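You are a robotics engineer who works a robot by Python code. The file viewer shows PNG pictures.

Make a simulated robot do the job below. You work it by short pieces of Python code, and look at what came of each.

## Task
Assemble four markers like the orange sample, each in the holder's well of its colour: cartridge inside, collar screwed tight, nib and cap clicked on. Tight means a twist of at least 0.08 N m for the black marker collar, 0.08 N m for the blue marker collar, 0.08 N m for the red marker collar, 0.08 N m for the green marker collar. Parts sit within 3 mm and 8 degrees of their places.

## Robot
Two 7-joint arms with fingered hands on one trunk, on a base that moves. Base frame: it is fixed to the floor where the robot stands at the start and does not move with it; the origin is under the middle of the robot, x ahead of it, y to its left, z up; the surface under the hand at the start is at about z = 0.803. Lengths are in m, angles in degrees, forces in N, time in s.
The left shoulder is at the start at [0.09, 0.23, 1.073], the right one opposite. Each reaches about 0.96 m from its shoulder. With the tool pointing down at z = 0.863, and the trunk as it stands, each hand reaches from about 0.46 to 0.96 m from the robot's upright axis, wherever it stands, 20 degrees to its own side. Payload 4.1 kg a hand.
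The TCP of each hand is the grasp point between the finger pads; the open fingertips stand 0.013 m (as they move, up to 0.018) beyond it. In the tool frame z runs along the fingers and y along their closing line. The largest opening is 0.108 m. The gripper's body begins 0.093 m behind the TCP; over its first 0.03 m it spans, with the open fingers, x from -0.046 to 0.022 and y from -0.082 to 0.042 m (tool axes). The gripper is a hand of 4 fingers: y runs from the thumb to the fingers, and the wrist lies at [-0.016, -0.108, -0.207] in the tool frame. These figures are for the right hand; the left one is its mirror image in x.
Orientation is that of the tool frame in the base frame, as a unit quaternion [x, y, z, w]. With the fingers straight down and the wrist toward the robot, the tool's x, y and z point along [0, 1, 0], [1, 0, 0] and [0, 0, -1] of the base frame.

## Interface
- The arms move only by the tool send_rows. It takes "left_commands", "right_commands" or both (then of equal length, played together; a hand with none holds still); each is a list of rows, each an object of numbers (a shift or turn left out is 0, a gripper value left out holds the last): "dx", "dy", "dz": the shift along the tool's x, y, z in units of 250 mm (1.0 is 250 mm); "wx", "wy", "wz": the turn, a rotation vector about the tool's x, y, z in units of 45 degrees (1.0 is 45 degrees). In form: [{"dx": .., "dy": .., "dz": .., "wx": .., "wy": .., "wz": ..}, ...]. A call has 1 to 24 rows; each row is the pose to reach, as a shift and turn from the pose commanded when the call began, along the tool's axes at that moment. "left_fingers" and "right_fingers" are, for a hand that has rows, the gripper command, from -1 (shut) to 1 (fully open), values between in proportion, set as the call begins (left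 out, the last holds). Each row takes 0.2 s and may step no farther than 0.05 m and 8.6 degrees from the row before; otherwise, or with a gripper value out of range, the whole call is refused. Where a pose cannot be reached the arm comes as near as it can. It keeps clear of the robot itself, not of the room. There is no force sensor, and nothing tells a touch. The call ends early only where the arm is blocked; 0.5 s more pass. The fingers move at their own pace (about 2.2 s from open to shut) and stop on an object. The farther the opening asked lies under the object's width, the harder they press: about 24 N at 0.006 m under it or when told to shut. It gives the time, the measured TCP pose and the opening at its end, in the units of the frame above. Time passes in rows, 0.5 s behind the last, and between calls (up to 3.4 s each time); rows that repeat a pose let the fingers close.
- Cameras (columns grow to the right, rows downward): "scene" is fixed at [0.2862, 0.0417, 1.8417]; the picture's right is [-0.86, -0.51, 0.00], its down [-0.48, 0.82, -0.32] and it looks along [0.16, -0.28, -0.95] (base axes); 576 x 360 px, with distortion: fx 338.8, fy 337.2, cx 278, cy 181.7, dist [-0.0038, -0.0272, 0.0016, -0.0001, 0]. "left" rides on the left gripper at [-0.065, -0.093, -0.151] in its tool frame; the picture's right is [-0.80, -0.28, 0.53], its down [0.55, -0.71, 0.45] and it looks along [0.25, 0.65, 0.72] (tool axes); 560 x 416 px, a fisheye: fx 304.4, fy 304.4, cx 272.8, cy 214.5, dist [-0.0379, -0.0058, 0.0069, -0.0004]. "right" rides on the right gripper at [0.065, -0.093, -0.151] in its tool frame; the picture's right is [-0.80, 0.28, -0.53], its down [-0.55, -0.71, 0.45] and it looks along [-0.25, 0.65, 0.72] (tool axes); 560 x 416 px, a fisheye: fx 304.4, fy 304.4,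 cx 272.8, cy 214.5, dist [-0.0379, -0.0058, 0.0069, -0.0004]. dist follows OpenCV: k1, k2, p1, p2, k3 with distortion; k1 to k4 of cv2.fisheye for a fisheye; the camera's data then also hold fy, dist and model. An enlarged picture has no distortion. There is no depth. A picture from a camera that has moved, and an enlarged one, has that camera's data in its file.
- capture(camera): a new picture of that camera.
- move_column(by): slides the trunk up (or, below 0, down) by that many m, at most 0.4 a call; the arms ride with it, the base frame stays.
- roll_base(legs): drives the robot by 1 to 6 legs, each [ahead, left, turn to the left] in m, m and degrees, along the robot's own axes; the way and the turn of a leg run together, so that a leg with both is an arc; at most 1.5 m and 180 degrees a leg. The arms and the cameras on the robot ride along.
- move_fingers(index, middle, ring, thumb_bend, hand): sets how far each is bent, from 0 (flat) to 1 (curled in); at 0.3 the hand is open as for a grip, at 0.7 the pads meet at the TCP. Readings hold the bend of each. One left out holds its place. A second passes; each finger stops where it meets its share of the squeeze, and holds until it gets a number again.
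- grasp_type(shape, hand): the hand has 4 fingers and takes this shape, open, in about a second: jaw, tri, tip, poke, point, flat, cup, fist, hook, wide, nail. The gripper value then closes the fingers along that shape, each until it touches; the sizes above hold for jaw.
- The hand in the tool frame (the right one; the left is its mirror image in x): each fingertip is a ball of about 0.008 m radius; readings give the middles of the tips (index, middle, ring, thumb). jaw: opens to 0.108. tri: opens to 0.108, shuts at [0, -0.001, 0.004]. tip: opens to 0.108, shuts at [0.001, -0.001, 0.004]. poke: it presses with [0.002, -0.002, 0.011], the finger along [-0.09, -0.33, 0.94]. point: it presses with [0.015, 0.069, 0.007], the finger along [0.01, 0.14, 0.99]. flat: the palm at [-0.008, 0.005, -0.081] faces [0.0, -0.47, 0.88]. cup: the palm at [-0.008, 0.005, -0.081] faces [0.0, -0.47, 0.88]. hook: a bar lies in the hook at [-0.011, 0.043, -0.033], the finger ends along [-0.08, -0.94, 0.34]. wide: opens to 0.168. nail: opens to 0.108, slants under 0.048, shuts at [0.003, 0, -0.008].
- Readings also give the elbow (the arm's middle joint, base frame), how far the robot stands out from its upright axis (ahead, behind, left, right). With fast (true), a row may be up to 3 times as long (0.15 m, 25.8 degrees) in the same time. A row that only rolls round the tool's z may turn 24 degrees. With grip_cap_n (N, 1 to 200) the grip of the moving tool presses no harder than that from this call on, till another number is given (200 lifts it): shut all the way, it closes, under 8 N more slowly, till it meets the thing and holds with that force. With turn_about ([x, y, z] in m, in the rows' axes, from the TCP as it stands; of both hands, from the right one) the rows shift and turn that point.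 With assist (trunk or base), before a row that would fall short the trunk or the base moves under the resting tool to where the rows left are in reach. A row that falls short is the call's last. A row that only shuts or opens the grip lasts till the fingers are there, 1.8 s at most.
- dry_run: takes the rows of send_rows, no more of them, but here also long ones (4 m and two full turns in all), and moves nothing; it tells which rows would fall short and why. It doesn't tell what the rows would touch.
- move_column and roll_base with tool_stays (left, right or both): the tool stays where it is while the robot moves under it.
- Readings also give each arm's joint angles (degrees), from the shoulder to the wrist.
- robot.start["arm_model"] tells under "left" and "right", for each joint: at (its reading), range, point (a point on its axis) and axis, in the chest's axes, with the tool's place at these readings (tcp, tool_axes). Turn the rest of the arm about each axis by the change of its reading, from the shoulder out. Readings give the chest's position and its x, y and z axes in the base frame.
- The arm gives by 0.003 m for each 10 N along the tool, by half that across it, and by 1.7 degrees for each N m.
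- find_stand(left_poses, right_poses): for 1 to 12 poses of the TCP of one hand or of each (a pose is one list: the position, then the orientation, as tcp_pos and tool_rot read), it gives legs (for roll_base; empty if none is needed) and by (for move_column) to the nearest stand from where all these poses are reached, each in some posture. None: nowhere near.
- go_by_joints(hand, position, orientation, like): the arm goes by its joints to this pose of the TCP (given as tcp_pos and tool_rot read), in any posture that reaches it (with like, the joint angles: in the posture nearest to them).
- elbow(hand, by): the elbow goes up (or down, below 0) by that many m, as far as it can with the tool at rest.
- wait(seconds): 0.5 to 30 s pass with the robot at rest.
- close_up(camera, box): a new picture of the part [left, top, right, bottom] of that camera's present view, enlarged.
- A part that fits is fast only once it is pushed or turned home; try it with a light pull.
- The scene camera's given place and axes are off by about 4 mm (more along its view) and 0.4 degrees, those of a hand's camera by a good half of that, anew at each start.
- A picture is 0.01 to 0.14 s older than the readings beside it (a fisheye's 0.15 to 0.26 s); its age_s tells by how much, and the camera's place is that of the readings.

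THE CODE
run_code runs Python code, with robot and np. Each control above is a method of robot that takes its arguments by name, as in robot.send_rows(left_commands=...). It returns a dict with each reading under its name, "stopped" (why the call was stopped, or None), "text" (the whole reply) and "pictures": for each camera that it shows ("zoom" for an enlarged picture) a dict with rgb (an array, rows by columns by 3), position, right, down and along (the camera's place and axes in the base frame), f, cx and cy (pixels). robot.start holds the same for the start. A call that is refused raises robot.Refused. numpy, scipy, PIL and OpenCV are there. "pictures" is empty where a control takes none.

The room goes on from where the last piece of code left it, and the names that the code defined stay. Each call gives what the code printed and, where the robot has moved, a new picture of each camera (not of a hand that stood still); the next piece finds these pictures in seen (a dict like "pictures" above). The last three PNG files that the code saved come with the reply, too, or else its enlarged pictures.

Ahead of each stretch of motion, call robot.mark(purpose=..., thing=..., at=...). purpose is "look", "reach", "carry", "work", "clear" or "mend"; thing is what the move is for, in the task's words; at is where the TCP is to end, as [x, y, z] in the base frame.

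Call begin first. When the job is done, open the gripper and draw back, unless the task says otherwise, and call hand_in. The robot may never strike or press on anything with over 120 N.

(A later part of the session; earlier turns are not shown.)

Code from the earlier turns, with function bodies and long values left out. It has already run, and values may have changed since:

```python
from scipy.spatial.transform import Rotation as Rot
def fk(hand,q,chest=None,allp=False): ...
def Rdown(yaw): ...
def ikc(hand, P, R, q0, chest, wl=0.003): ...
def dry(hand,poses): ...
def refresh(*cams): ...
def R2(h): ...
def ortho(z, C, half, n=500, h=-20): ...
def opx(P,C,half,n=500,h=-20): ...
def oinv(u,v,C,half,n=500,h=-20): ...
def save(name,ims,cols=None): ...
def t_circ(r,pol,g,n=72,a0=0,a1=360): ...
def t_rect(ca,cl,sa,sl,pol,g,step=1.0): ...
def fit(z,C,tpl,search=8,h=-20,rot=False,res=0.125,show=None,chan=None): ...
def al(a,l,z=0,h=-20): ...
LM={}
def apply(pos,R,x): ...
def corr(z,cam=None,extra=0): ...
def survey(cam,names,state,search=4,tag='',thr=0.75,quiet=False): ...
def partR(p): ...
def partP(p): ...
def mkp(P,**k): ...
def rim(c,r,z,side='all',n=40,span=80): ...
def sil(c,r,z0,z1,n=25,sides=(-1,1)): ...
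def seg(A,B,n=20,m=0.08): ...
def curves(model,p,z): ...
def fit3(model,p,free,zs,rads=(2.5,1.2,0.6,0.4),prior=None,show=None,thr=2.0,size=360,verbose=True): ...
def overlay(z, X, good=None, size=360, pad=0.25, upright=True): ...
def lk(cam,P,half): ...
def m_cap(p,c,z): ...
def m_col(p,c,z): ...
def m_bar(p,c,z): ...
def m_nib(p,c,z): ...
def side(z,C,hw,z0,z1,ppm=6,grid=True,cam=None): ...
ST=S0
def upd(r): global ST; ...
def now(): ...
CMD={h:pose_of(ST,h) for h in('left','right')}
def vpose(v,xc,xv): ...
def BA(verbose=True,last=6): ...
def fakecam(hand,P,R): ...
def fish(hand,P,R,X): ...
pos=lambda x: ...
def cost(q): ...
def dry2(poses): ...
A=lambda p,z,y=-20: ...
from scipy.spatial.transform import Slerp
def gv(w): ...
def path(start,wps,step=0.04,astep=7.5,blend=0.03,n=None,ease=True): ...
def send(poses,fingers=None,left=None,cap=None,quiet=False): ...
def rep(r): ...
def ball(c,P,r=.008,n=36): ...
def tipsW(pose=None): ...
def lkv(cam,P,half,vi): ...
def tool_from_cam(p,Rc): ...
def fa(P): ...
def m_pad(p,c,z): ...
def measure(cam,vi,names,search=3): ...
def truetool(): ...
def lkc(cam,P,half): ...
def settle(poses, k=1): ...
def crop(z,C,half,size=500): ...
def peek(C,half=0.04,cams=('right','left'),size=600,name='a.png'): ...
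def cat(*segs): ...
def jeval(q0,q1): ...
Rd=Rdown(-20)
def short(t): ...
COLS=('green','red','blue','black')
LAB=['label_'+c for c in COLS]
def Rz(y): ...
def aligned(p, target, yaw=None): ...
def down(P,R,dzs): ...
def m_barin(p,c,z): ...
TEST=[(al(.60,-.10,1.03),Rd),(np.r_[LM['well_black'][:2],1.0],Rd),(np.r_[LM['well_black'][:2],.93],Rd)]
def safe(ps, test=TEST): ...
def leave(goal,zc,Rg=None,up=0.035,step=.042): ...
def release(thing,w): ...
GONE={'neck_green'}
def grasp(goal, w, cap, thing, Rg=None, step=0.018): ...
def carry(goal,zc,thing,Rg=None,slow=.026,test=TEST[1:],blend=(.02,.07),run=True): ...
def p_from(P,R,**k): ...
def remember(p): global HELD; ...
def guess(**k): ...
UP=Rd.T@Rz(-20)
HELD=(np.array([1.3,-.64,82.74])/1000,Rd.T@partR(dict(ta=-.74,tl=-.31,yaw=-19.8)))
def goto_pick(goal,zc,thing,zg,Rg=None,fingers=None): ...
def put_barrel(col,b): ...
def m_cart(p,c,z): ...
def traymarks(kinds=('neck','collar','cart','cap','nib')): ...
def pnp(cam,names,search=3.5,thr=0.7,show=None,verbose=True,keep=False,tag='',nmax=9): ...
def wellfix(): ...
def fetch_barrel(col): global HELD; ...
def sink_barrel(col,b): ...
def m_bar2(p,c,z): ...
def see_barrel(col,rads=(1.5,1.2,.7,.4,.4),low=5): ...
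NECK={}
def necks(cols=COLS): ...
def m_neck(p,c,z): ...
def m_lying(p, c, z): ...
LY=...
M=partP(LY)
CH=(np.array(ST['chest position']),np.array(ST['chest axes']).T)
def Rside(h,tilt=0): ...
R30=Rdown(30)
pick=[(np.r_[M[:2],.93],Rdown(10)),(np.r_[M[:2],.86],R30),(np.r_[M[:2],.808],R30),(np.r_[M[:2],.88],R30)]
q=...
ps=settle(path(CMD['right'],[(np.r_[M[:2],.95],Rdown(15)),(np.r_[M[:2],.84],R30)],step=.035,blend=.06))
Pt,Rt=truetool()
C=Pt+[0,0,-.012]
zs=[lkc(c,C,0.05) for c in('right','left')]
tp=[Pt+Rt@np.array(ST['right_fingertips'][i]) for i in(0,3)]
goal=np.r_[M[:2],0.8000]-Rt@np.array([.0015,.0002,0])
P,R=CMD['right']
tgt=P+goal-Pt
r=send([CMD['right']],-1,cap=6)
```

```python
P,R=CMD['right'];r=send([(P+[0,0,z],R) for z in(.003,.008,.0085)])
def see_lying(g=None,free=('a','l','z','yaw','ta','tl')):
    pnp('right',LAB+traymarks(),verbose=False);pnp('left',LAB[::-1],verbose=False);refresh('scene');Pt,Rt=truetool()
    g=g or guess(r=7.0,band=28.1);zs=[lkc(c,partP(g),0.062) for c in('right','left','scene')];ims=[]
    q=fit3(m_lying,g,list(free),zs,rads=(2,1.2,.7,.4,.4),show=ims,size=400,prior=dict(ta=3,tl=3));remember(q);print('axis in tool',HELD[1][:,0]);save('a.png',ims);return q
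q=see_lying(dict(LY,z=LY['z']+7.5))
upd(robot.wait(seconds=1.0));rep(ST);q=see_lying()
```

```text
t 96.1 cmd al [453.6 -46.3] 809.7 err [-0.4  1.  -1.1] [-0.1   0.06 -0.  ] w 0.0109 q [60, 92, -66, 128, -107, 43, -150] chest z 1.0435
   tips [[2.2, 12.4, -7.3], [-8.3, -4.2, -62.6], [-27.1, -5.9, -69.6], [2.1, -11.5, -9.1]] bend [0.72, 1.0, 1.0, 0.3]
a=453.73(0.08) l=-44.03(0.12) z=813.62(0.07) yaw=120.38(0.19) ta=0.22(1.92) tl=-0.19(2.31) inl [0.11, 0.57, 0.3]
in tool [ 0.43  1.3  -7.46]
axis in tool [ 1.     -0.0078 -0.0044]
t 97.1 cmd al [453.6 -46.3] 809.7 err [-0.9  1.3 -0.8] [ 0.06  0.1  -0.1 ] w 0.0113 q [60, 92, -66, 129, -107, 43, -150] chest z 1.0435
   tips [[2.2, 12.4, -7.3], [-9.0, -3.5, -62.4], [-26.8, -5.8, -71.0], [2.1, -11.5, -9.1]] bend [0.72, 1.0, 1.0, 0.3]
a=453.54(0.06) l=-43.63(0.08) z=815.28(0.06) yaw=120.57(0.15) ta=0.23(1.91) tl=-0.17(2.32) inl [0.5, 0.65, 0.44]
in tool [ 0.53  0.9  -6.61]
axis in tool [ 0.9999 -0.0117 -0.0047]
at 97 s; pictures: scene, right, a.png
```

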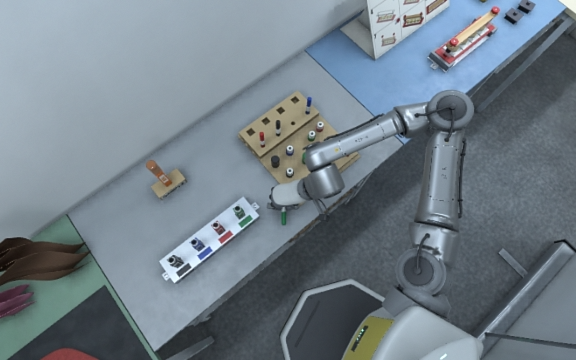

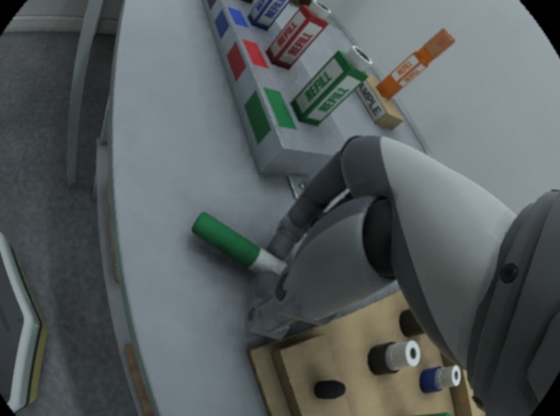

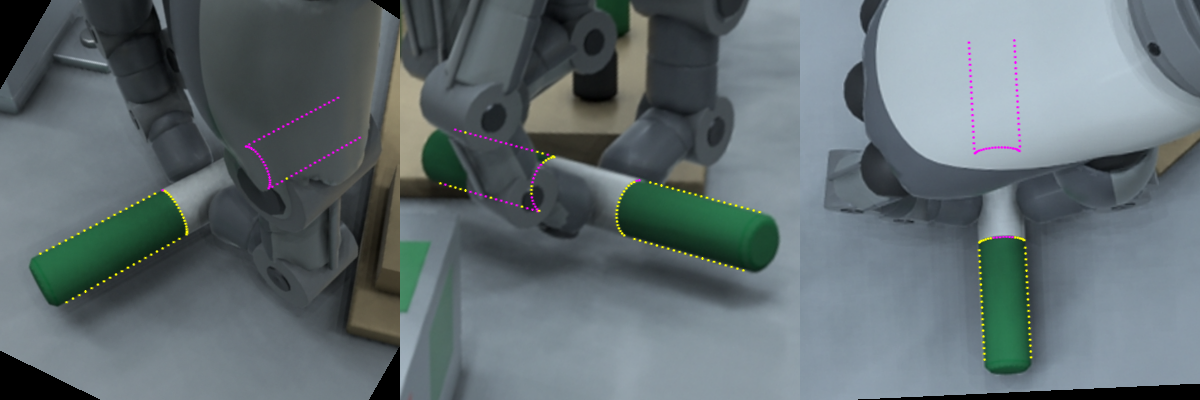

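```python
P,R=CMD['right'];RS=Rside(60)
goal=np.r_[NECK['green'][:2],.985]-RS@HELD[0]
p1=[(P+[0,0,z],R) for z in(.008,.018,.032)]
ps=settle(p1+path(p1[-1],[(np.r_[P[:2],.90],R),(np.r_[(P[:2]+goal[:2])/2,1.0],Slerp([0,1],Rot.from_matrix([R,RS]))(.55).as_matrix()),(goal,RS)],step=.025,astep=7.5,blend=.04))
print(len(ps),short(dry('right',ps)))
print(np.array([fa(p[0]) for p in ps]).round().tolist())
```

```text
23 every row is in reach
[[454.0, -46.0, 818.0], [454.0, -46.0, 828.0], [454.0, -46.0, 842.0], [454.0, -46.0, 855.0], [454.0, -46.0, 878.0], [456.0, -41.0, 901.0], [459.0, -36.0, 914.0], [461.0, -31.0, 924.0], [464.0, -25.0, 933.0], [468.0, -17.0, 946.0], [472.0, -9.0, 958.0], [476.0, -2.0, 970.0], [479.0, 5.0, 978.0], [483.0, 12.0, 985.0], [487.0, 21.0, 990.0], [492.0, 31.0, 993.0], [498.0, 41.0, 994.0], [503.0, 52.0, 992.0], [508.0, 62.0, 989.0], [513.0, 72.0, 987.0], [516.0, 78.0, 985.0], [518.0, 81.0, 985.0], [518.0, 82.0, 984.0]]
at 97 s; pictures: scene
```

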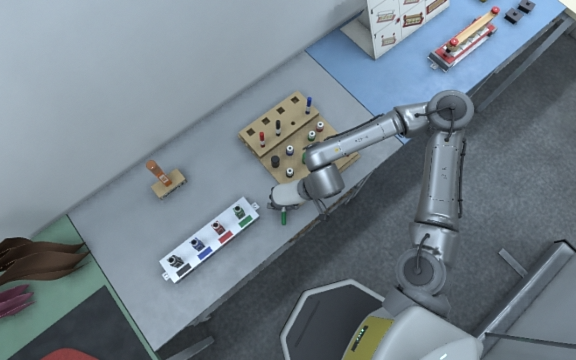

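```python
robot.mark(purpose="mend",thing="green marker cartridge",at=goal.tolist())
r=send(ps);print('elbow',fa(np.array(r['right_elbow'])))
peek(np.r_[NECK['green'][:2],.965],.075,cams=('right','left','scene'),size=480)
```

```text
t 102.2 cmd al [517.8  81.7] 984.5 err [-1.2 -0.3  0.6] [-0.02  0.36  0.09] w 0.0102 q [17, 57, -6, 135, -154, 41, -50] chest z 1.0427
   tips [[2.8, 11.6, -8.1], [-8.3, -1.7, -64.0], [-27.5, -3.8, -71.2], [2.1, -11.5, -9.1]] bend [0.72, 1.0, 1.0, 0.3]
elbow [ 290.22 -411.13  856.  ]
at 102 s; pictures: scene, right, a.png
```

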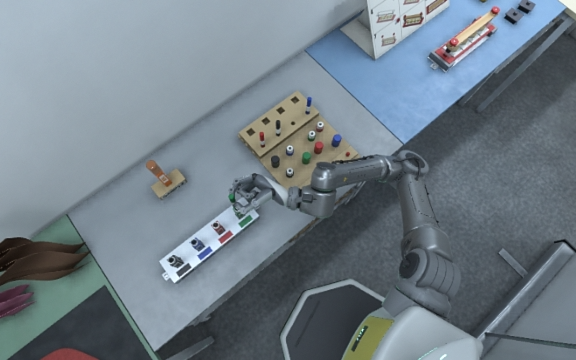

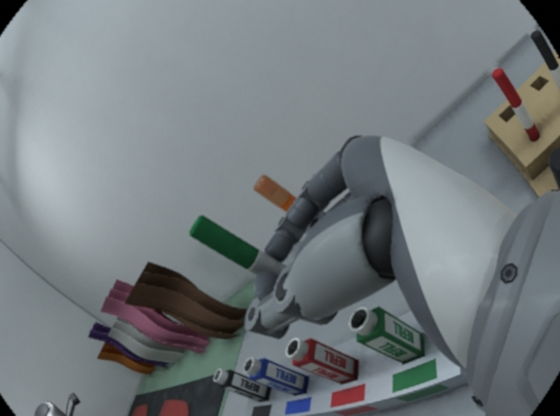

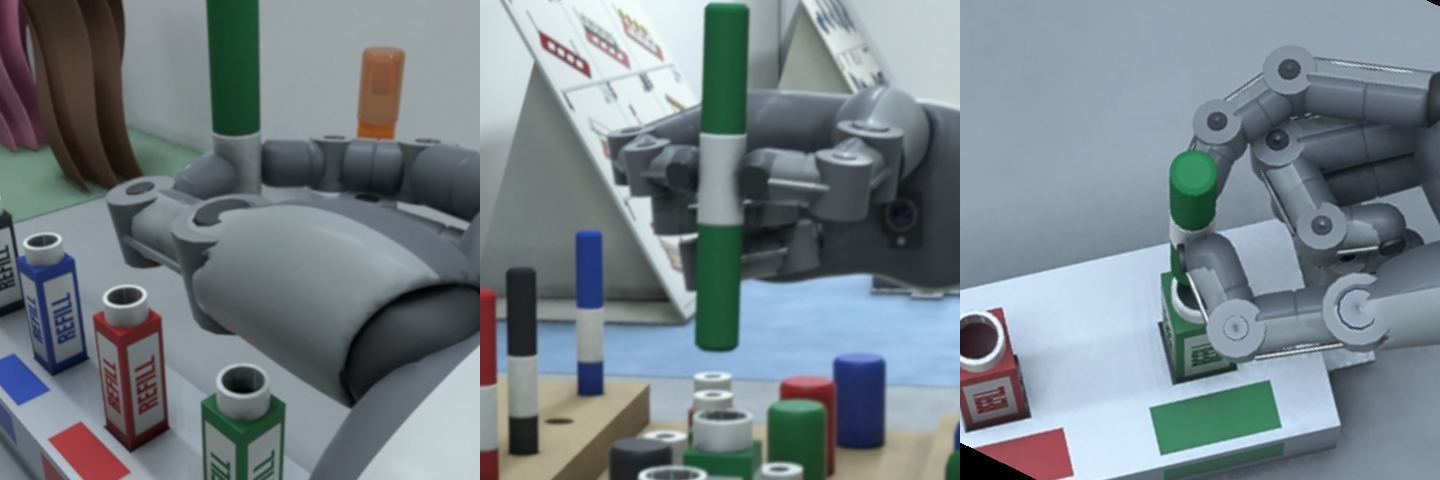

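```python
LC=108.4
def m_cup(p,c,z):
    # origin at the centre of the lower end
    b0,b1=LC/2-14.1,LC/2+14.1;zl,zh=z.get('zr',(0,LC));o=[]
    for a,b in((3,b0-1),(b0+1,b1-1),(b1+1,LC-3)):
        a,b=max(a,zl),min(b,zh)
        if b-a>2: o.append(sil(c,7.0,a,b,max(4,int((b-a)/2))))
    for h in(b0,b1):
        if zl<h<zh: o.append(rim(c,7.05,h,'front',20,70))
    if z['cam']=='scene' and zh>=LC: o.append(rim(c,6.9,LC-1.8,'back',20,80))
    return o
def fix(rightmarks=None):
    a=pnp('right',rightmarks or LAB+traymarks(('collar',)),verbose=False);b=pnp('left',LAB[::-1],verbose=False);refresh('scene')
    Pt,Rt=truetool();print('marks',a,b,'true',fa(Pt),'D',fa(Pt-CMD['right'][0]));return Pt,Rt
def see_cart(col,zr=dict(right=(0,LC),left=(0,LC)),rads=(2,1.2,.7,.4,.4),marks=None):
    Pt,Rt=fix(marks);g=guess();zs=[]
    for c,r_ in zr.items():
        C=partP(g)+partR(g)[:,2]*(r_[0]+r_[1])/2000;zs.append(dict(lkc(c,C,(r_[1]-r_[0])/2000+.012 if c!='scene' else .03),zr=r_))
    ims=[];q=fit3(m_cup,g,['a','l','z','ta','tl'],zs,rads=rads,show=ims,size=420);remember(q)
    print('off neck',fa(partP(q)-NECK[col]));save('a.png',ims);return q
HELD=(HELD[0]-HELD[1][:,0]*LC/2000,RS.T@Rz(-20))
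ZR=dict(right=(56,LC),left=(0,LC),scene=(60,LC))
q=see_cart('green',ZR,rads=(3,2,1.2,.7,.4,.4))
```

```text
marks 3 4 true [517.59  82.73 985.49] D [-0.16  1.07  1.02]
a=519.38(0.08) l=77.41(0.23) z=931.59(0.05) ta=-1.98(0.06) tl=0.00(0.15) inl [0.23, 0.79, 0.94]
in tool [-53.9    2.86  -4.84]
off neck [ 1.89  2.42 21.49]
at 102 s; pictures: a.png
```

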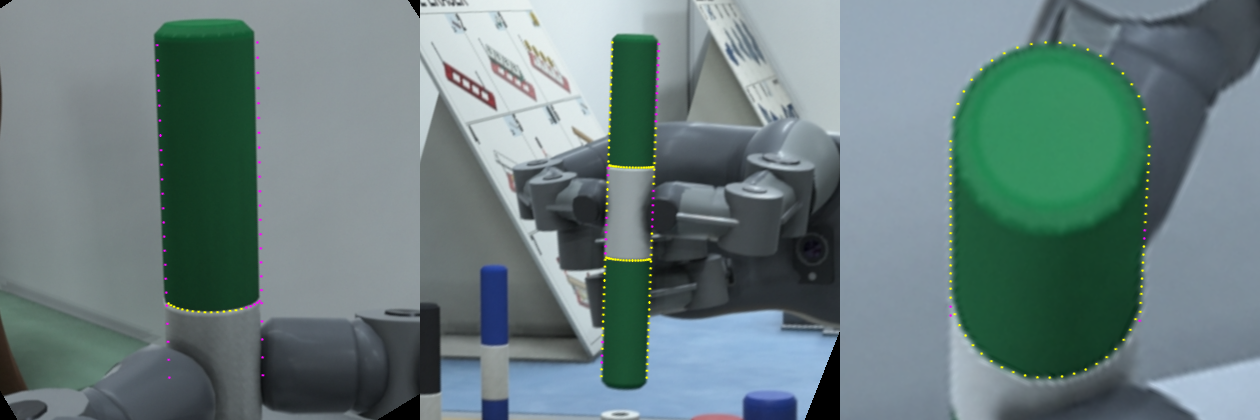

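```python
def setnecks():
    for c in COLS: LM['neck_W'+c]=NECK[c].copy();GONE.add('neck_W'+c)
setnecks();NK=['neck_W'+c for c in COLS]
pnp('right',LAB+NK+['cart_red','cart_black'],thr=.6)
def fix(rightmarks=None):
    a=pnp('right',rightmarks or LAB+traymarks(('collar',)),verbose=False,thr=.6);b=pnp('left',LAB[::-1],verbose=False);refresh('scene')
    Pt,Rt=truetool();print('marks',a,b,'true',fa(Pt),'D',fa(Pt-CMD['right'][0]));return Pt,Rt
MK=LAB+NK+['cart_red','cart_black']
q=see_cart('green',ZR,marks=MK)
```

```text
pnp right ['label_green', 'label_red', 'label_blue', 'neck_Wgreen', 'neck_Wred', 'neck_Wblue', 'neck_Wblack', 'cart_red'] [ 0.18  1.26 -0.31  0.03  0.11  0.1 ] res [0.06 0.02 0.11 0.09 0.08 0.07 0.05 0.22]
marks 8 4 true [517.94  82.75 985.41] D [0.18 1.09 0.94]
a=519.37(0.07) l=77.27(0.21) z=931.71(0.04) ta=-1.98(0.05) tl=0.07(0.14) inl [0.92, 0.63, 0.93]
in tool [-53.69   2.63  -5.06]
off neck [ 1.88  2.28 21.61]
at 102 s; pictures: a.png
```

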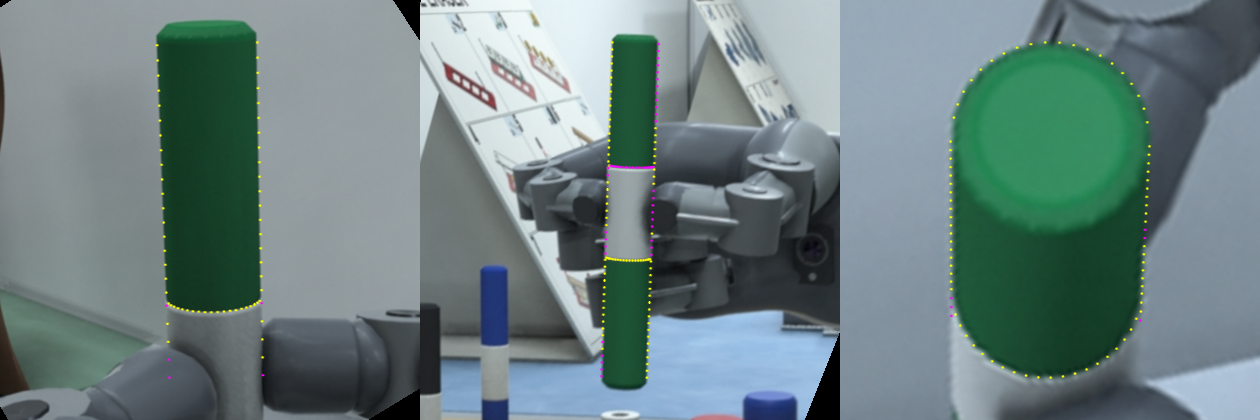

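```python
Nk=NECK['green'];Pa,Ra=aligned(q,Nk+[0,0,.002])
robot.mark(purpose="carry",thing="green marker cartridge",at=(Pa-[0,0,.034]).tolist())
r=send(settle(path(CMD['right'],[(Pa+[0,0,.006],Ra),(Pa,Ra)],step=.008,blend=.003)));print('elbow',fa(np.array(r['right_elbow'])))
q=see_cart('green',ZR,marks=MK)
```

```text
t 103.7 cmd al [517.7  79.3] 964.9 err [-0.3  0.7  1. ] [0.13 0.07 0.2 ] w 0.0096 q [13, 50, -2, 133, -148, 41, -61] chest z 1.0418
   tips [[2.8, 11.6, -8.1], [-8.3, -1.7, -64.0], [-27.5, -3.8, -71.2], [2.1, -11.5, -9.1]] bend [0.72, 1.0, 1.0, 0.29]
elbow [ 267.57 -390.43  808.7 ]
marks 7 4 true [518.36  80.3  965.25] D [0.62 0.99 0.37]
a=518.31(0.08) l=75.18(0.25) z=911.46(0.04) ta=-0.11(0.06) tl=-0.18(0.16) inl [0.52, 0.86, 0.92]
in tool [-53.73   2.9   -4.98]
off neck [0.81 0.18 1.36]
at 104 s; pictures: scene, right, a.png
```

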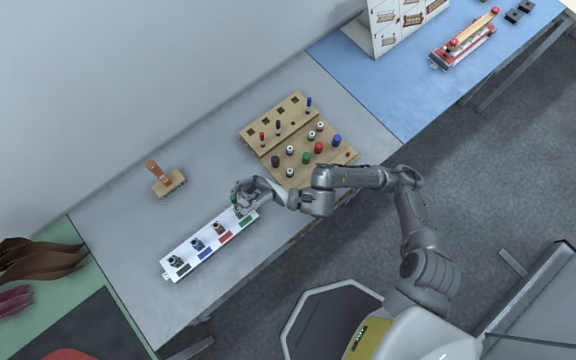

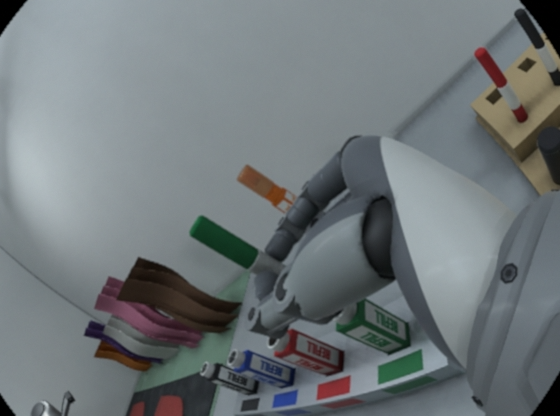

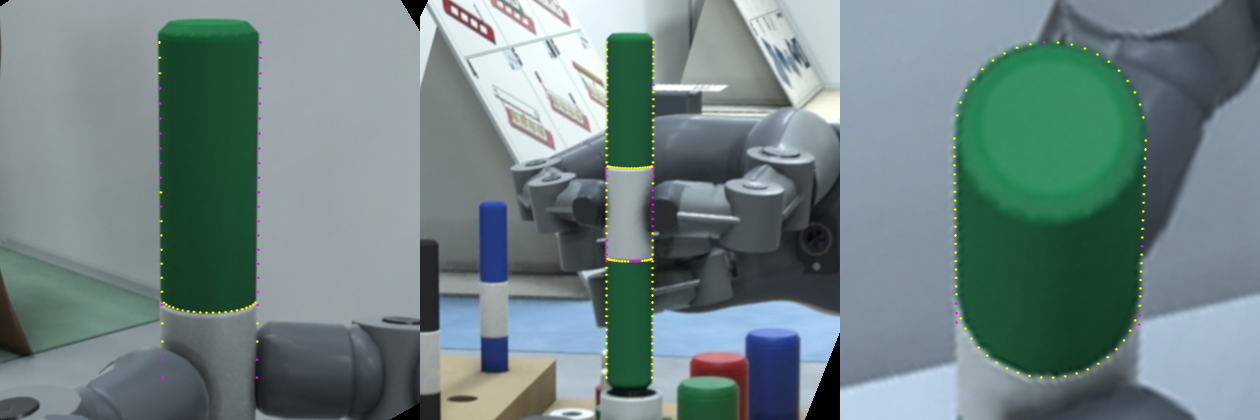

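```python
Pa,Ra=aligned(q,Nk+[0,0,.0013])
r=send(down(Pa,Ra,[0,1.5,3.5,6,6.3,6.3]),quiet=True);print('elbow',fa(np.array(r['right_elbow'])))
ZR['left']=(8,LC);q=see_cart('green',ZR,marks=MK)
peek(Nk+[0,0,.01],.04,cams=('left',),size=500,name='b.png')
```

```text
elbow [ 263.1  -392.17  806.8 ]
marks 7 4 true [517.55  80.56 958.51] D [0.52 1.27 0.01]
a=516.61(0.08) l=75.47(0.24) z=904.62(0.04) ta=0.85(0.06) tl=-0.14(0.15) inl [0.45, 0.73, 0.93]
in tool [-53.86   2.04  -5.1 ]
off neck [-0.88  0.48 -5.48]
at 105 s; pictures: scene, right, a.png, b.png
```

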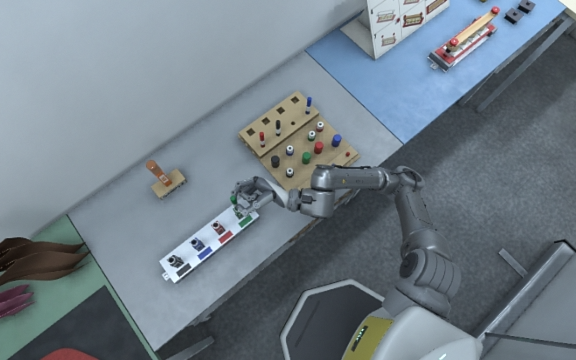

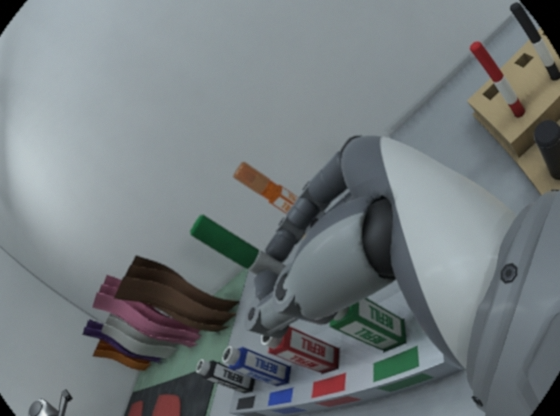

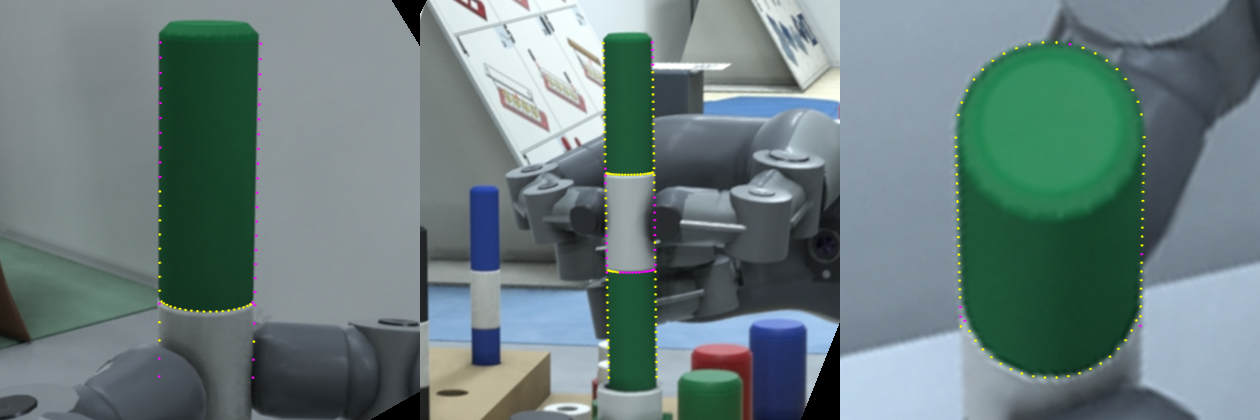

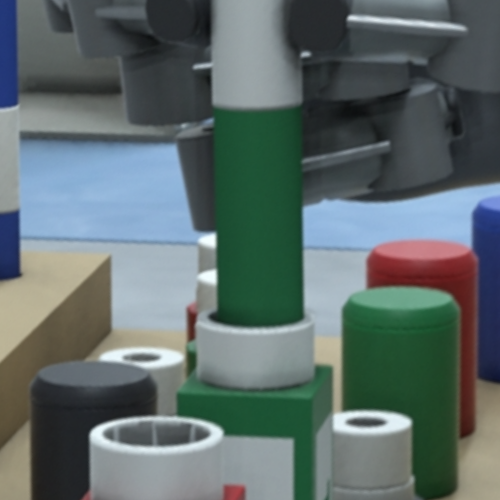

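```python
P,R=CMD['right']
r=send(down(P,R,[4,11,18,24,28]));print('elbow',fa(np.array(r['right_elbow'])))
peek(Nk+[0,0,.02],.05,cams=('left',),size=500,name='b.png')
assert r['right_grip_width']>.008
release("green marker cartridge",.034)
peek(Nk+[0,0,.02],.05,cams=('left','scene'),size=500,name='a.png')
```

```text
t 106.9 cmd al [517.   79.3] 930.5 err [-1.2 -0.  -0.2] [0.36 0.05 0.16] w 0.0093 q [9, 46, -3, 131, -149, 37, -66] chest z 1.042
   tips [[2.8, 11.6, -8.1], [-8.3, -1.7, -64.0], [-27.5, -3.8, -71.2], [2.1, -11.5, -9.1]] bend [0.72, 1.0, 1.0, 0.29]
elbow [ 239.37 -383.99  783.  ]
at 108 s; pictures: scene, right, b.png, a.png
```

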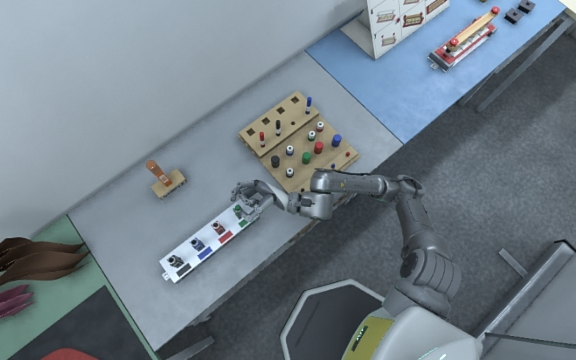

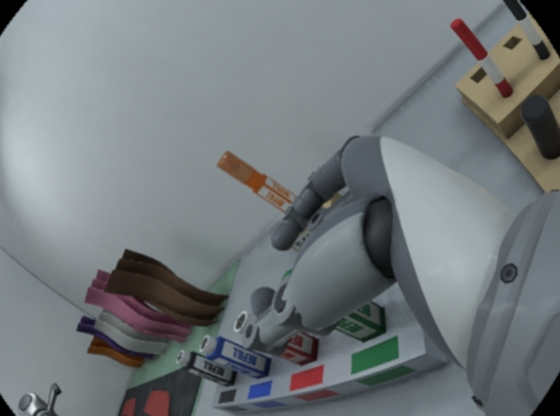

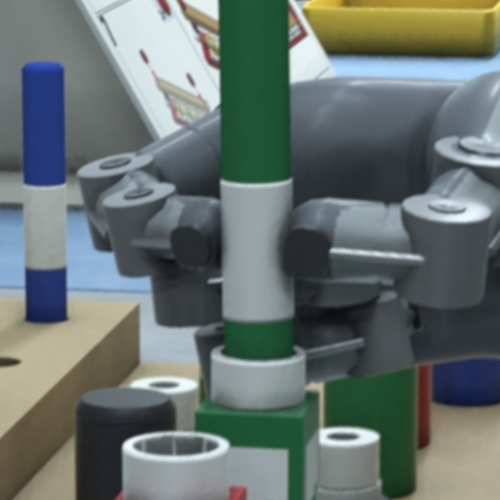

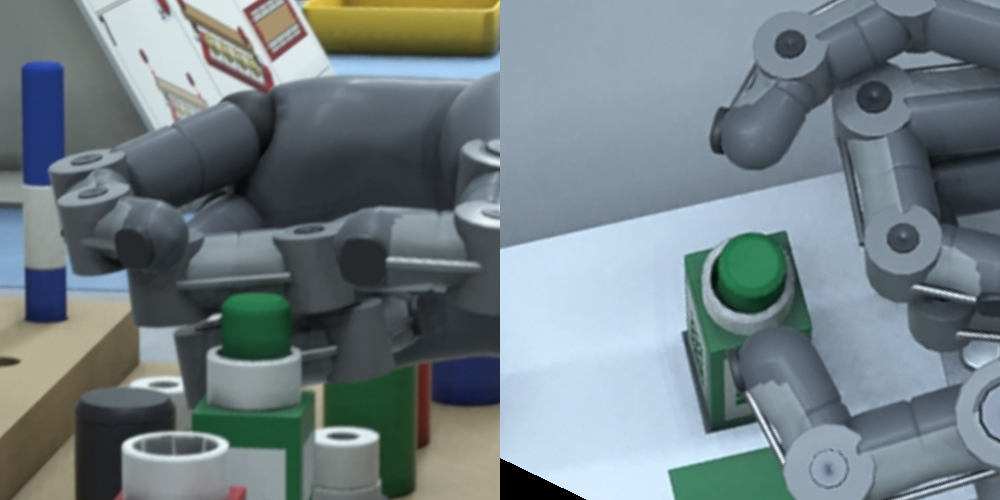

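```python
P,R=CMD['right'];V=al(.57,-.03,1.01)
ps=path((P,R),[(P+[0,0,.055],R),(V,Rd)],step=.035,astep=8,blend=.02)
print(len(ps));ok=safe(ps,[(np.r_[LM['cart_red'][:2],.9],Rd)]+TEST)
if ok:
    robot.mark(purpose="clear",thing="green marker cartridge",at=V.tolist())
    r=send(ps);print('elbow',fa(np.array(r['right_elbow'])))
```

```text
15
t 111.8 cmd al [570. -30.] 1010.0 err [ 1.  -0.6  2.3] [ 0.    0.   -0.04] w 0.034 q [72, 73, -36, 109, -112, 103, -117] chest z 1.0405
   tips [[1.3, 24.9, -6.7], [-8.6, -3.8, -50.7], [-27.1, -8.3, -59.5], [-0.6, -24.9, -9.6]] bend [0.64, 0.93, 0.95, 0.29]
elbow [ 404.25 -353.99 1100.2 ]
at 112 s; pictures: scene, right
```

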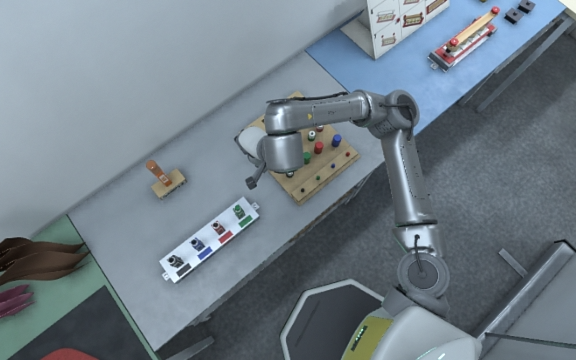

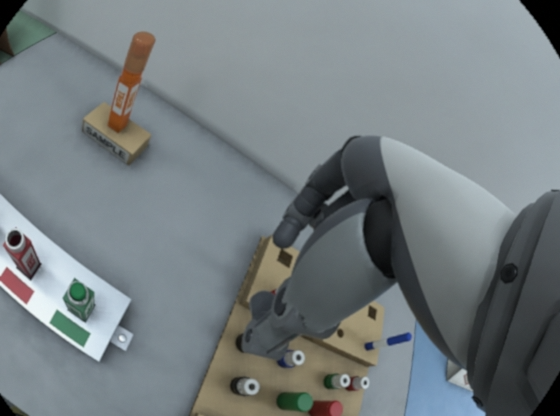

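```python
N=LM['cart_red']
robot.mark(purpose="reach",thing="red marker cartridge",at=[N[0],N[1],.9])
r=upd(robot.grasp_type(shape="tip",hand="right"))
ps=settle(path(CMD['right'],[(np.r_[N[:2],.965],Rd),(np.r_[N[:2],.938]+al(-.001,-.0008),Rd)],step=.026,blend=.03))
r=send(ps,gv(.028))
pnp('right',traymarks());pnp('left',LAB[::-1],verbose=False);Pt,Rt=truetool();print('true',fa(Pt),'D',fa(Pt-CMD['right'][0]),fa(N))
C=Pt+[0,0,-.012];zs=[lkc(c,C,0.05) for c in('right','left')]
tp=[Pt+Rt@np.array(ST['right_fingertips'][i]) for i in(0,3)]
save('a.png',[overlay(z,np.concatenate([ball(z,t,.0074) for t in tp]+[[N+[0,0,.04],Pt]]),size=600,pad=.6) for z in zs])
```

```text
t 115.0 cmd al [ 656.8 -124.9] 938.0 err [ 1.1 -0.5 -0.4] [ 0.    0.   -0.04] w 0.0298 q [58, 81, -36, 98, -114, 83, -131] chest z 1.0405
   tips [[0.3, 20.5, 4.2], [-8.6, -3.8, -50.7], [-27.4, -7.5, -58.6], [-0.9, -22.4, 3.3]] bend [0.6, 0.93, 0.95, 0.58]
pnp right ['collar_blue', 'cart_red', 'cart_blue'] [-0.16  1.13 -0.67  0.01 -0.02 -0.11] res [0.05 0.07 0.19]
true [ 658.36 -124.16  937.  ] D [ 1.61  0.74 -1.  ] [ 657.75 -124.1   874.15]
at 115 s; pictures: scene, right, a.png
```

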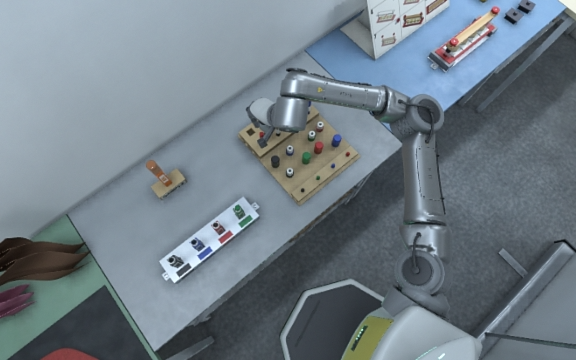

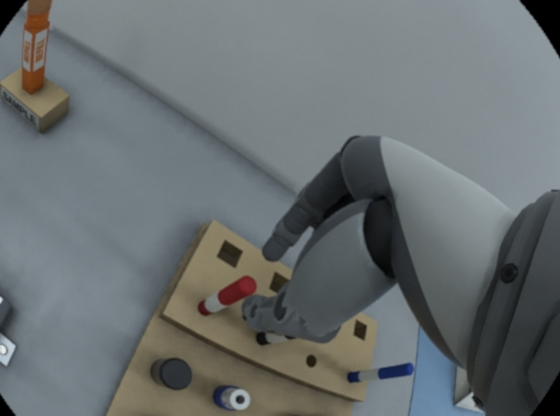

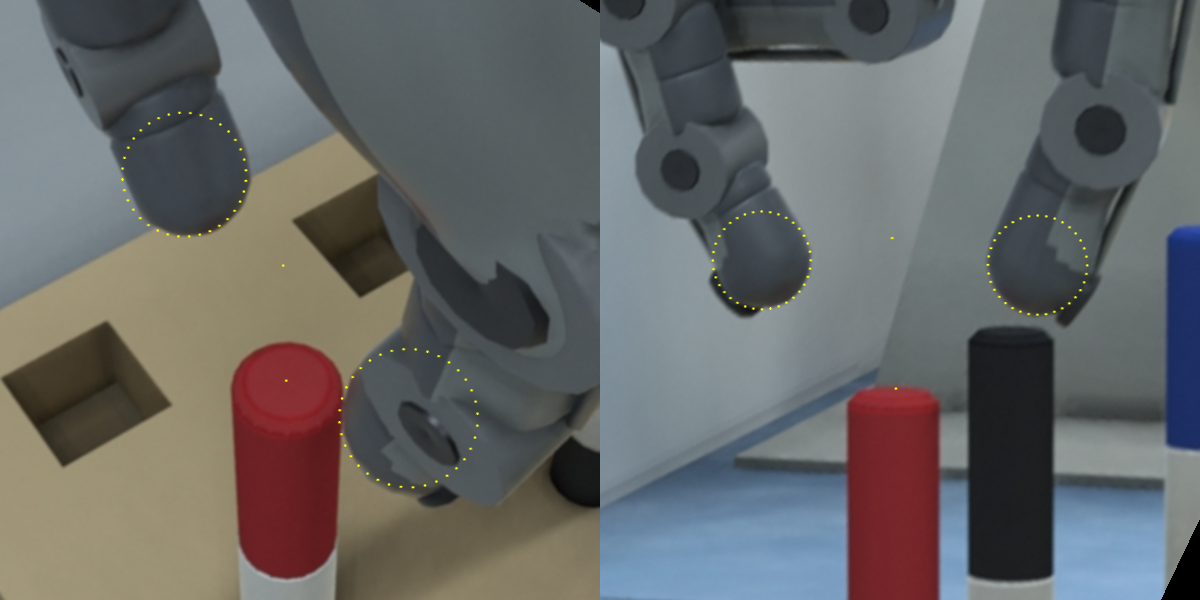

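```python
PINCH=np.array([.0004,-.0008,0])
r=grasp(np.r_[N[:2],0.8995]-Rd@PINCH,.026,10,"red marker cartridge",Rd,step=.014)
GONE.add('cart_red')
def see_tray_cart():
    Pt,Rt=fix(traymarks());g=guess();zs=[]
    for c,r_ in dict(right=(25,78),left=(25,78)).items():
        C=partP(g)+partR(g)[:,2]*(r_[0]+r_[1])/2000;zs.append(dict(lkc(c,C,.05),zr=r_))
    ims=[];q=fit3(m_cup,g,['a','l','z','ta','tl'],zs,rads=(2,1.2,.7,.4,.4));remember(q)
    print('top in tool',np.round((HELD[0]+HELD[1][:,2]*.09)*1000,2))
    save('a.png',[crop(lkc(c,Pt,.05),Pt+[0,0,-.01],.04,500) for c in('right','left')]);return q
HELD=(np.array([.4,-.8,93.5])/1000,UP);q=see_tray_cart()
P,R=CMD['right'];robot.mark(purpose="carry",thing="red marker cartridge",at=[*NECK['red'][:2],.925])
r=send([(P+[0,0,z],R) for z in(.004,.009,.010,.010,.010)]);q=see_tray_cart()
```

```text
t 117.5 cmd al [ 656.9 -125.2] 900.5 err [ 0.4 -0.4 -0.9] [-0.02 -0.05 -0.04] w 0.0114 q [54, 80, -37, 99, -116, 80, -130] chest z 1.0405
   tips [[0.8, 12.0, 4.9], [-10.2, -3.9, -52.6], [-27.8, -8.5, -61.9], [-0.3, -12.6, 2.7]] bend [0.66, 0.94, 0.96, 0.66]
marks 2 4 true [ 658.08 -124.51  900.28] D [ 1.13  0.73 -0.22]
a=657.94(0.12) l=-124.28(0.16) z=805.40(0.07) ta=0.45(0.13) tl=0.14(0.16) inl [0.82, 0.72]
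in tool [ 0.16 -0.06 94.89]
top in tool [0.45 0.57 4.89]
t 119.0 cmd al [ 656.9 -125.2] 910.5 err [ 1.9 -0.5 -0.3] [ 0.05 -0.14  0.22] w 0.0106 q [55, 80, -37, 99, -115, 80, -130] chest z 1.0405
   tips [[0.8, 12.0, 4.9], [-9.0, -3.1, -62.4], [-27.7, -4.1, -70.7], [-0.3, -12.6, 2.7]] bend [0.67, 1.0, 1.0, 0.66]
marks 2 4 true [ 658.16 -124.41  909.27] D [ 1.22  0.83 -1.24]
a=657.66(0.13) l=-124.40(0.17) z=815.06(0.07) ta=0.47(0.13) tl=0.58(0.17) inl [0.73, 0.75]
in tool [ 0.02 -0.44 94.2 ]
top in tool [0.93 0.24 4.21]
at 119 s; pictures: scene, right, a.png
```

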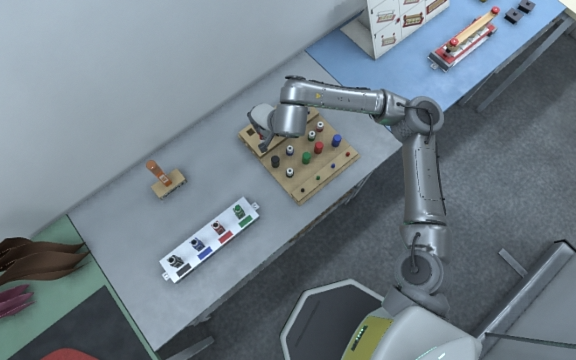

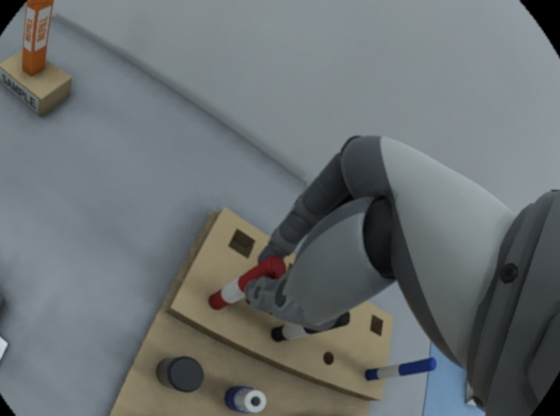

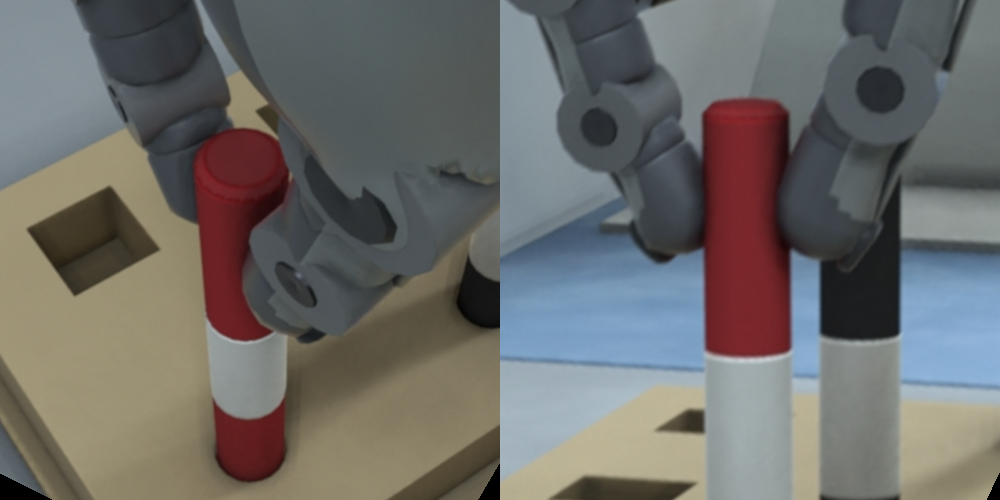

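```python
DW=al(.0003,.0022,0)   # usual offset of the true hand from the commanded one on arriving at the wells
def hover_for(target,gap,R=None):
    R=Rd if R is None else R
    return np.array(target)+[0,0,gap]-R@HELD[0]-DW
carry(hover_for(NECK['red'],.007),1.03,"red marker cartridge",Rd,slow=.013,blend=(.02,.03))
MKW=LAB+traymarks(('collar',))
q=see_cart('red',dict(right=(0,72),left=(0,78)),marks=MKW,rads=(3,2,1.2,.7,.4,.4))
```

```text
t 123.1 cmd al [518.4 148.8] 1011.3 err [-0.3 -0.1  0.3] [ 0.07 -0.09  0.21] w 0.0105 q [99, 53, -65, 103, -108, 100, -94] chest z 1.0442
   tips [[0.8, 12.0, 4.9], [-9.0, -3.1, -62.4], [-27.7, -4.1, -70.7], [-0.3, -12.6, 2.7]] bend [0.67, 1.0, 1.0, 0.66]
marks 8 4 true [ 518.34  150.24 1011.1 ] D [-0.11  1.45 -0.22]
a=516.99(0.09) l=150.93(0.12) z=917.36(0.05) ta=1.05(0.10) tl=0.50(0.14) inl [0.77, 0.64]
in tool [ 0.72 -1.29 93.74]
off neck [-1.31 -0.08  7.24]
at 123 s; pictures: scene, right, a.png
```

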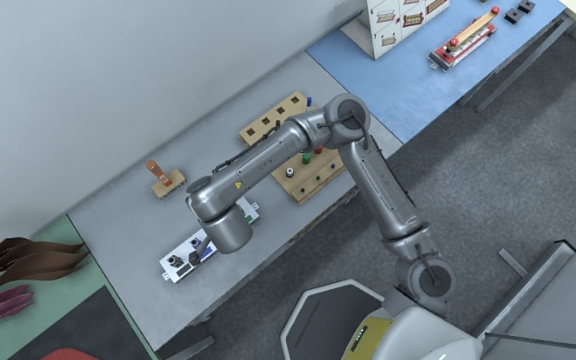

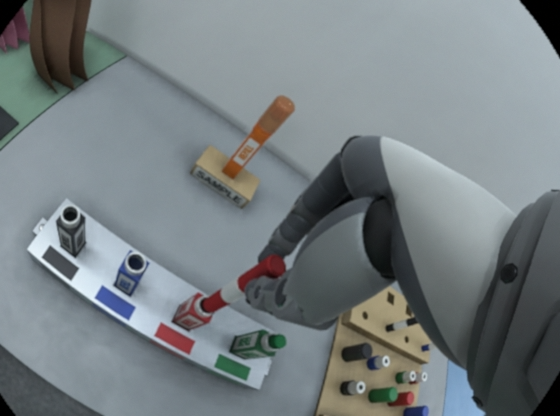

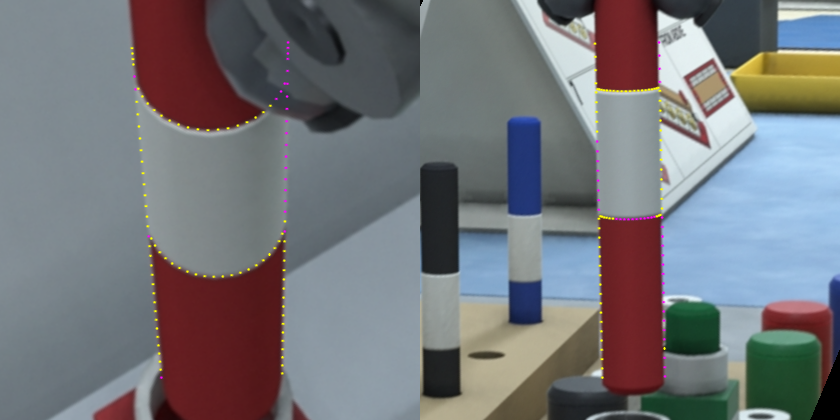

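```python
def put_cart(col,q):
    Nk=NECK[col];Pa,Ra=aligned(q,Nk+[0,0,.003]);thing=col+" marker cartridge"
    robot.mark(purpose="carry",thing=thing,at=[Pa[0],Pa[1],.9255])
    send(down(Pa,Ra,[-1,0,2,4.5,7,7.3]),quiet=True)
    z0=HELD[0][2]
    q=see_cart(col,dict(right=(10,72),left=(8,78)),marks=MKW)
    if q['z']-Nk[2]*1000>-2.5 or min(q['inl'])<.45: print('NOT IN');return q,False
    Pa,Ra=aligned(q,partP(q)*[0,0,1]+Nk*[1,1,0]);D=(truetool()[0][2]-.9255)*1000
    send(path(CMD['right'],[(Pa-[0,0,.01],Ra),(Pa-[0,0,D/1000],Ra)],step=.014,blend=.004))
    peek(Nk+[0,0,.015],.04,cams=('left',),size=400,name='b.png')
    release(thing,.030)
    peek(Nk+[0,0,.015],.04,cams=('left','right'),size=400,name='c.png');return q,True
q,ok=put_cart('red',q)
```

```text
marks 8 4 true [ 519.11  148.84 1000.54] D [1.06 0.8  0.76]
a=519.20(0.09) l=150.78(0.12) z=906.73(0.06) ta=0.18(0.10) tl=-0.31(0.13) inl [0.84, 0.77]
in tool [ 1.35 -1.45 93.81]
off neck [ 0.89 -0.23 -3.39]
t 126.7 cmd al [516.9 148.8] 924.7 err [ 0.6  0.3 -0.4] [0.21 0.08 0.05] w 0.0103 q [92, 52, -69, 108, -115, 96, -87] chest z 1.0442
   tips [[0.8, 12.0, 4.9], [-9.0, -3.1, -62.4], [-27.7, -4.1, -70.7], [-0.3, -12.6, 2.7]] bend [0.66, 1.0, 1.0, 0.67]
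at 128 s; pictures: scene, right, a.png, b.png, c.png
```

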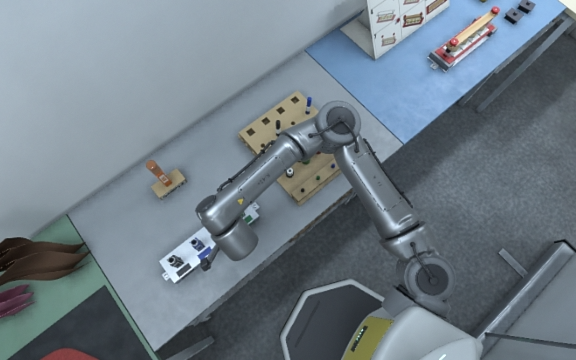

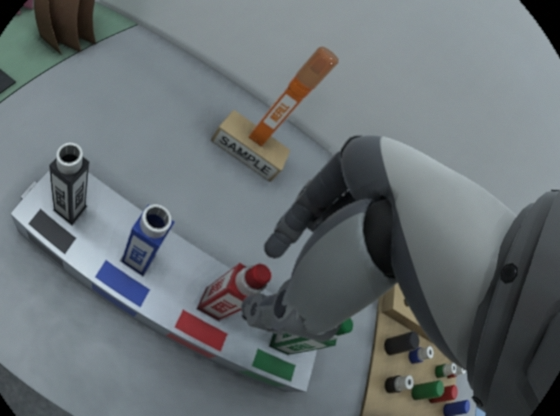

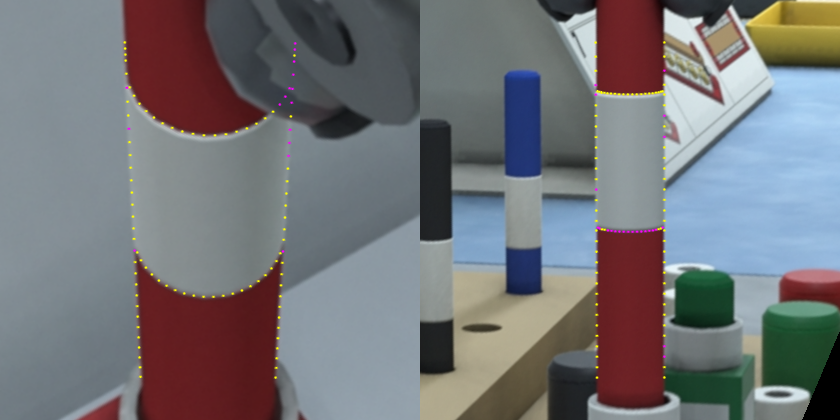

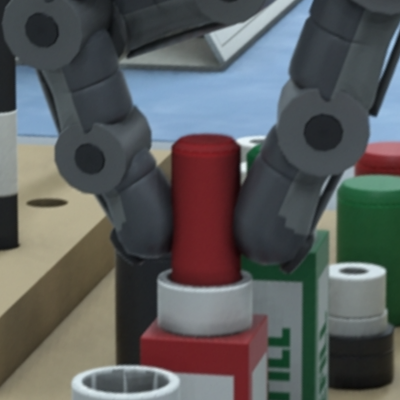

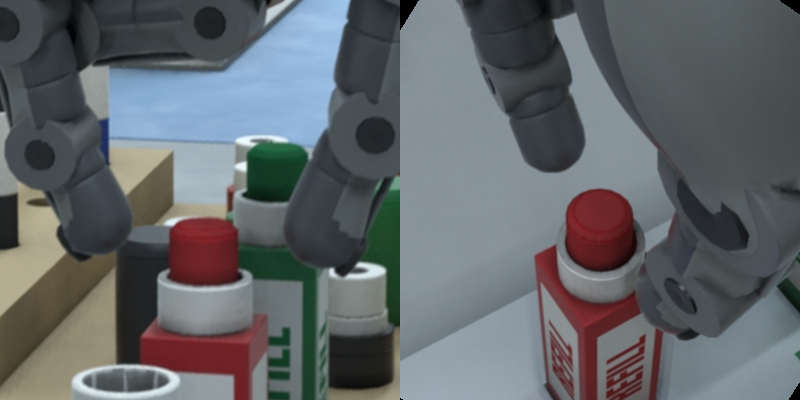

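```python
def fetch_cart(col,off=al(-.001,0)):
    global HELD
    N=LM['cart_'+col];thing=col+" marker cartridge"
    goto_pick(np.r_[N[:2],.938]+off,.958,thing,.9)
    n=pnp('right',traymarks());Pt,Rt=truetool();print('D',fa(Pt-CMD['right'][0]));assert n>=1
    r=grasp(np.r_[N[:2],0.8995]-Rd@PINCH,.026,10,thing,Rd,step=.014)
    GONE.add('cart_'+col)
    HELD=(np.array([.4,-.5,94.3])/1000,UP);q=see_tray_cart()
    top=(HELD[0]+HELD[1][:,2]*.09)*1000
    assert .008<r['right_grip_width']<.014 and abs(top[0]-.4)<1.6
    carry(hover_for(NECK[col],.007),1.032,thing,Rd,slow=.026,blend=(.02,.03))
    return see_cart(col,dict(right=(0,72),left=(0,78)),marks=MKW,rads=(3,2,1.2,.7,.4,.4))
q=fetch_cart('blue')
```

```text
t 132.3 cmd al [ 656.8 -319.1] 938.0 err [ 1.5 -0.1  1.1] [-0.09 -0.07  0.21] w 0.0289 q [65, 106, -66, 89, -88, 53, -155] chest z 1.0449
   tips [[-0.2, 23.3, 4.5], [-9.6, -4.5, -51.0], [-27.0, -8.5, -60.2], [-0.7, -23.3, 2.5]] bend [0.58, 0.93, 0.95, 0.59]
pnp right ['collar_red', 'collar_green', 'collar_blue', 'cart_blue', 'cart_black', 'cap_red'] [-0.84 -2.8   1.3  -0.03  0.    0.09] res [0.1  0.04 0.05 0.2  0.11 0.1 ]
D [ 2.54 -0.24 -0.4 ]
t 134.9 cmd al [ 656.  -319.3] 899.9 err [ 0.6 -0.3  0.7] [ 0.01 -0.13  0.03] w 0.0099 q [61, 105, -68, 90, -90, 48, -153] chest z 1.0449
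   tips [[1.6, 11.3, 3.7], [-9.0, -3.4, -56.2], [-27.8, -6.8, -64.9], [0.3, -13.2, 3.1]] bend [0.67, 0.96, 0.98, 0.66]
marks 4 4 true [ 657.84 -317.35  898.98] D [ 1.84  1.91 -0.92]
a=657.82(0.15) l=-318.82(0.20) z=806.47(0.07) ta=-0.18(0.16) tl=-0.18(0.22) inl [0.64, 0.53]
in tool [-1.56  0.06 92.51]
top in tool [-1.75 -0.31  2.51]
Traceback (most recent call last):
  File "code83", line 14, in <module>
    q=fetch_cart('blue')
  File "code83", line 11, in fetch_cart
    assert .008<r['right_grip_width']<.014 and abs(top[0]-.4)<1.6
           ^^^^^^^^^^^^^^^^^^^^^^^^^^^^^^^^^^^^^^^^^^^^^^^^^^^^^^
AssertionError
at 135 s; pictures: scene, right, a.png
```

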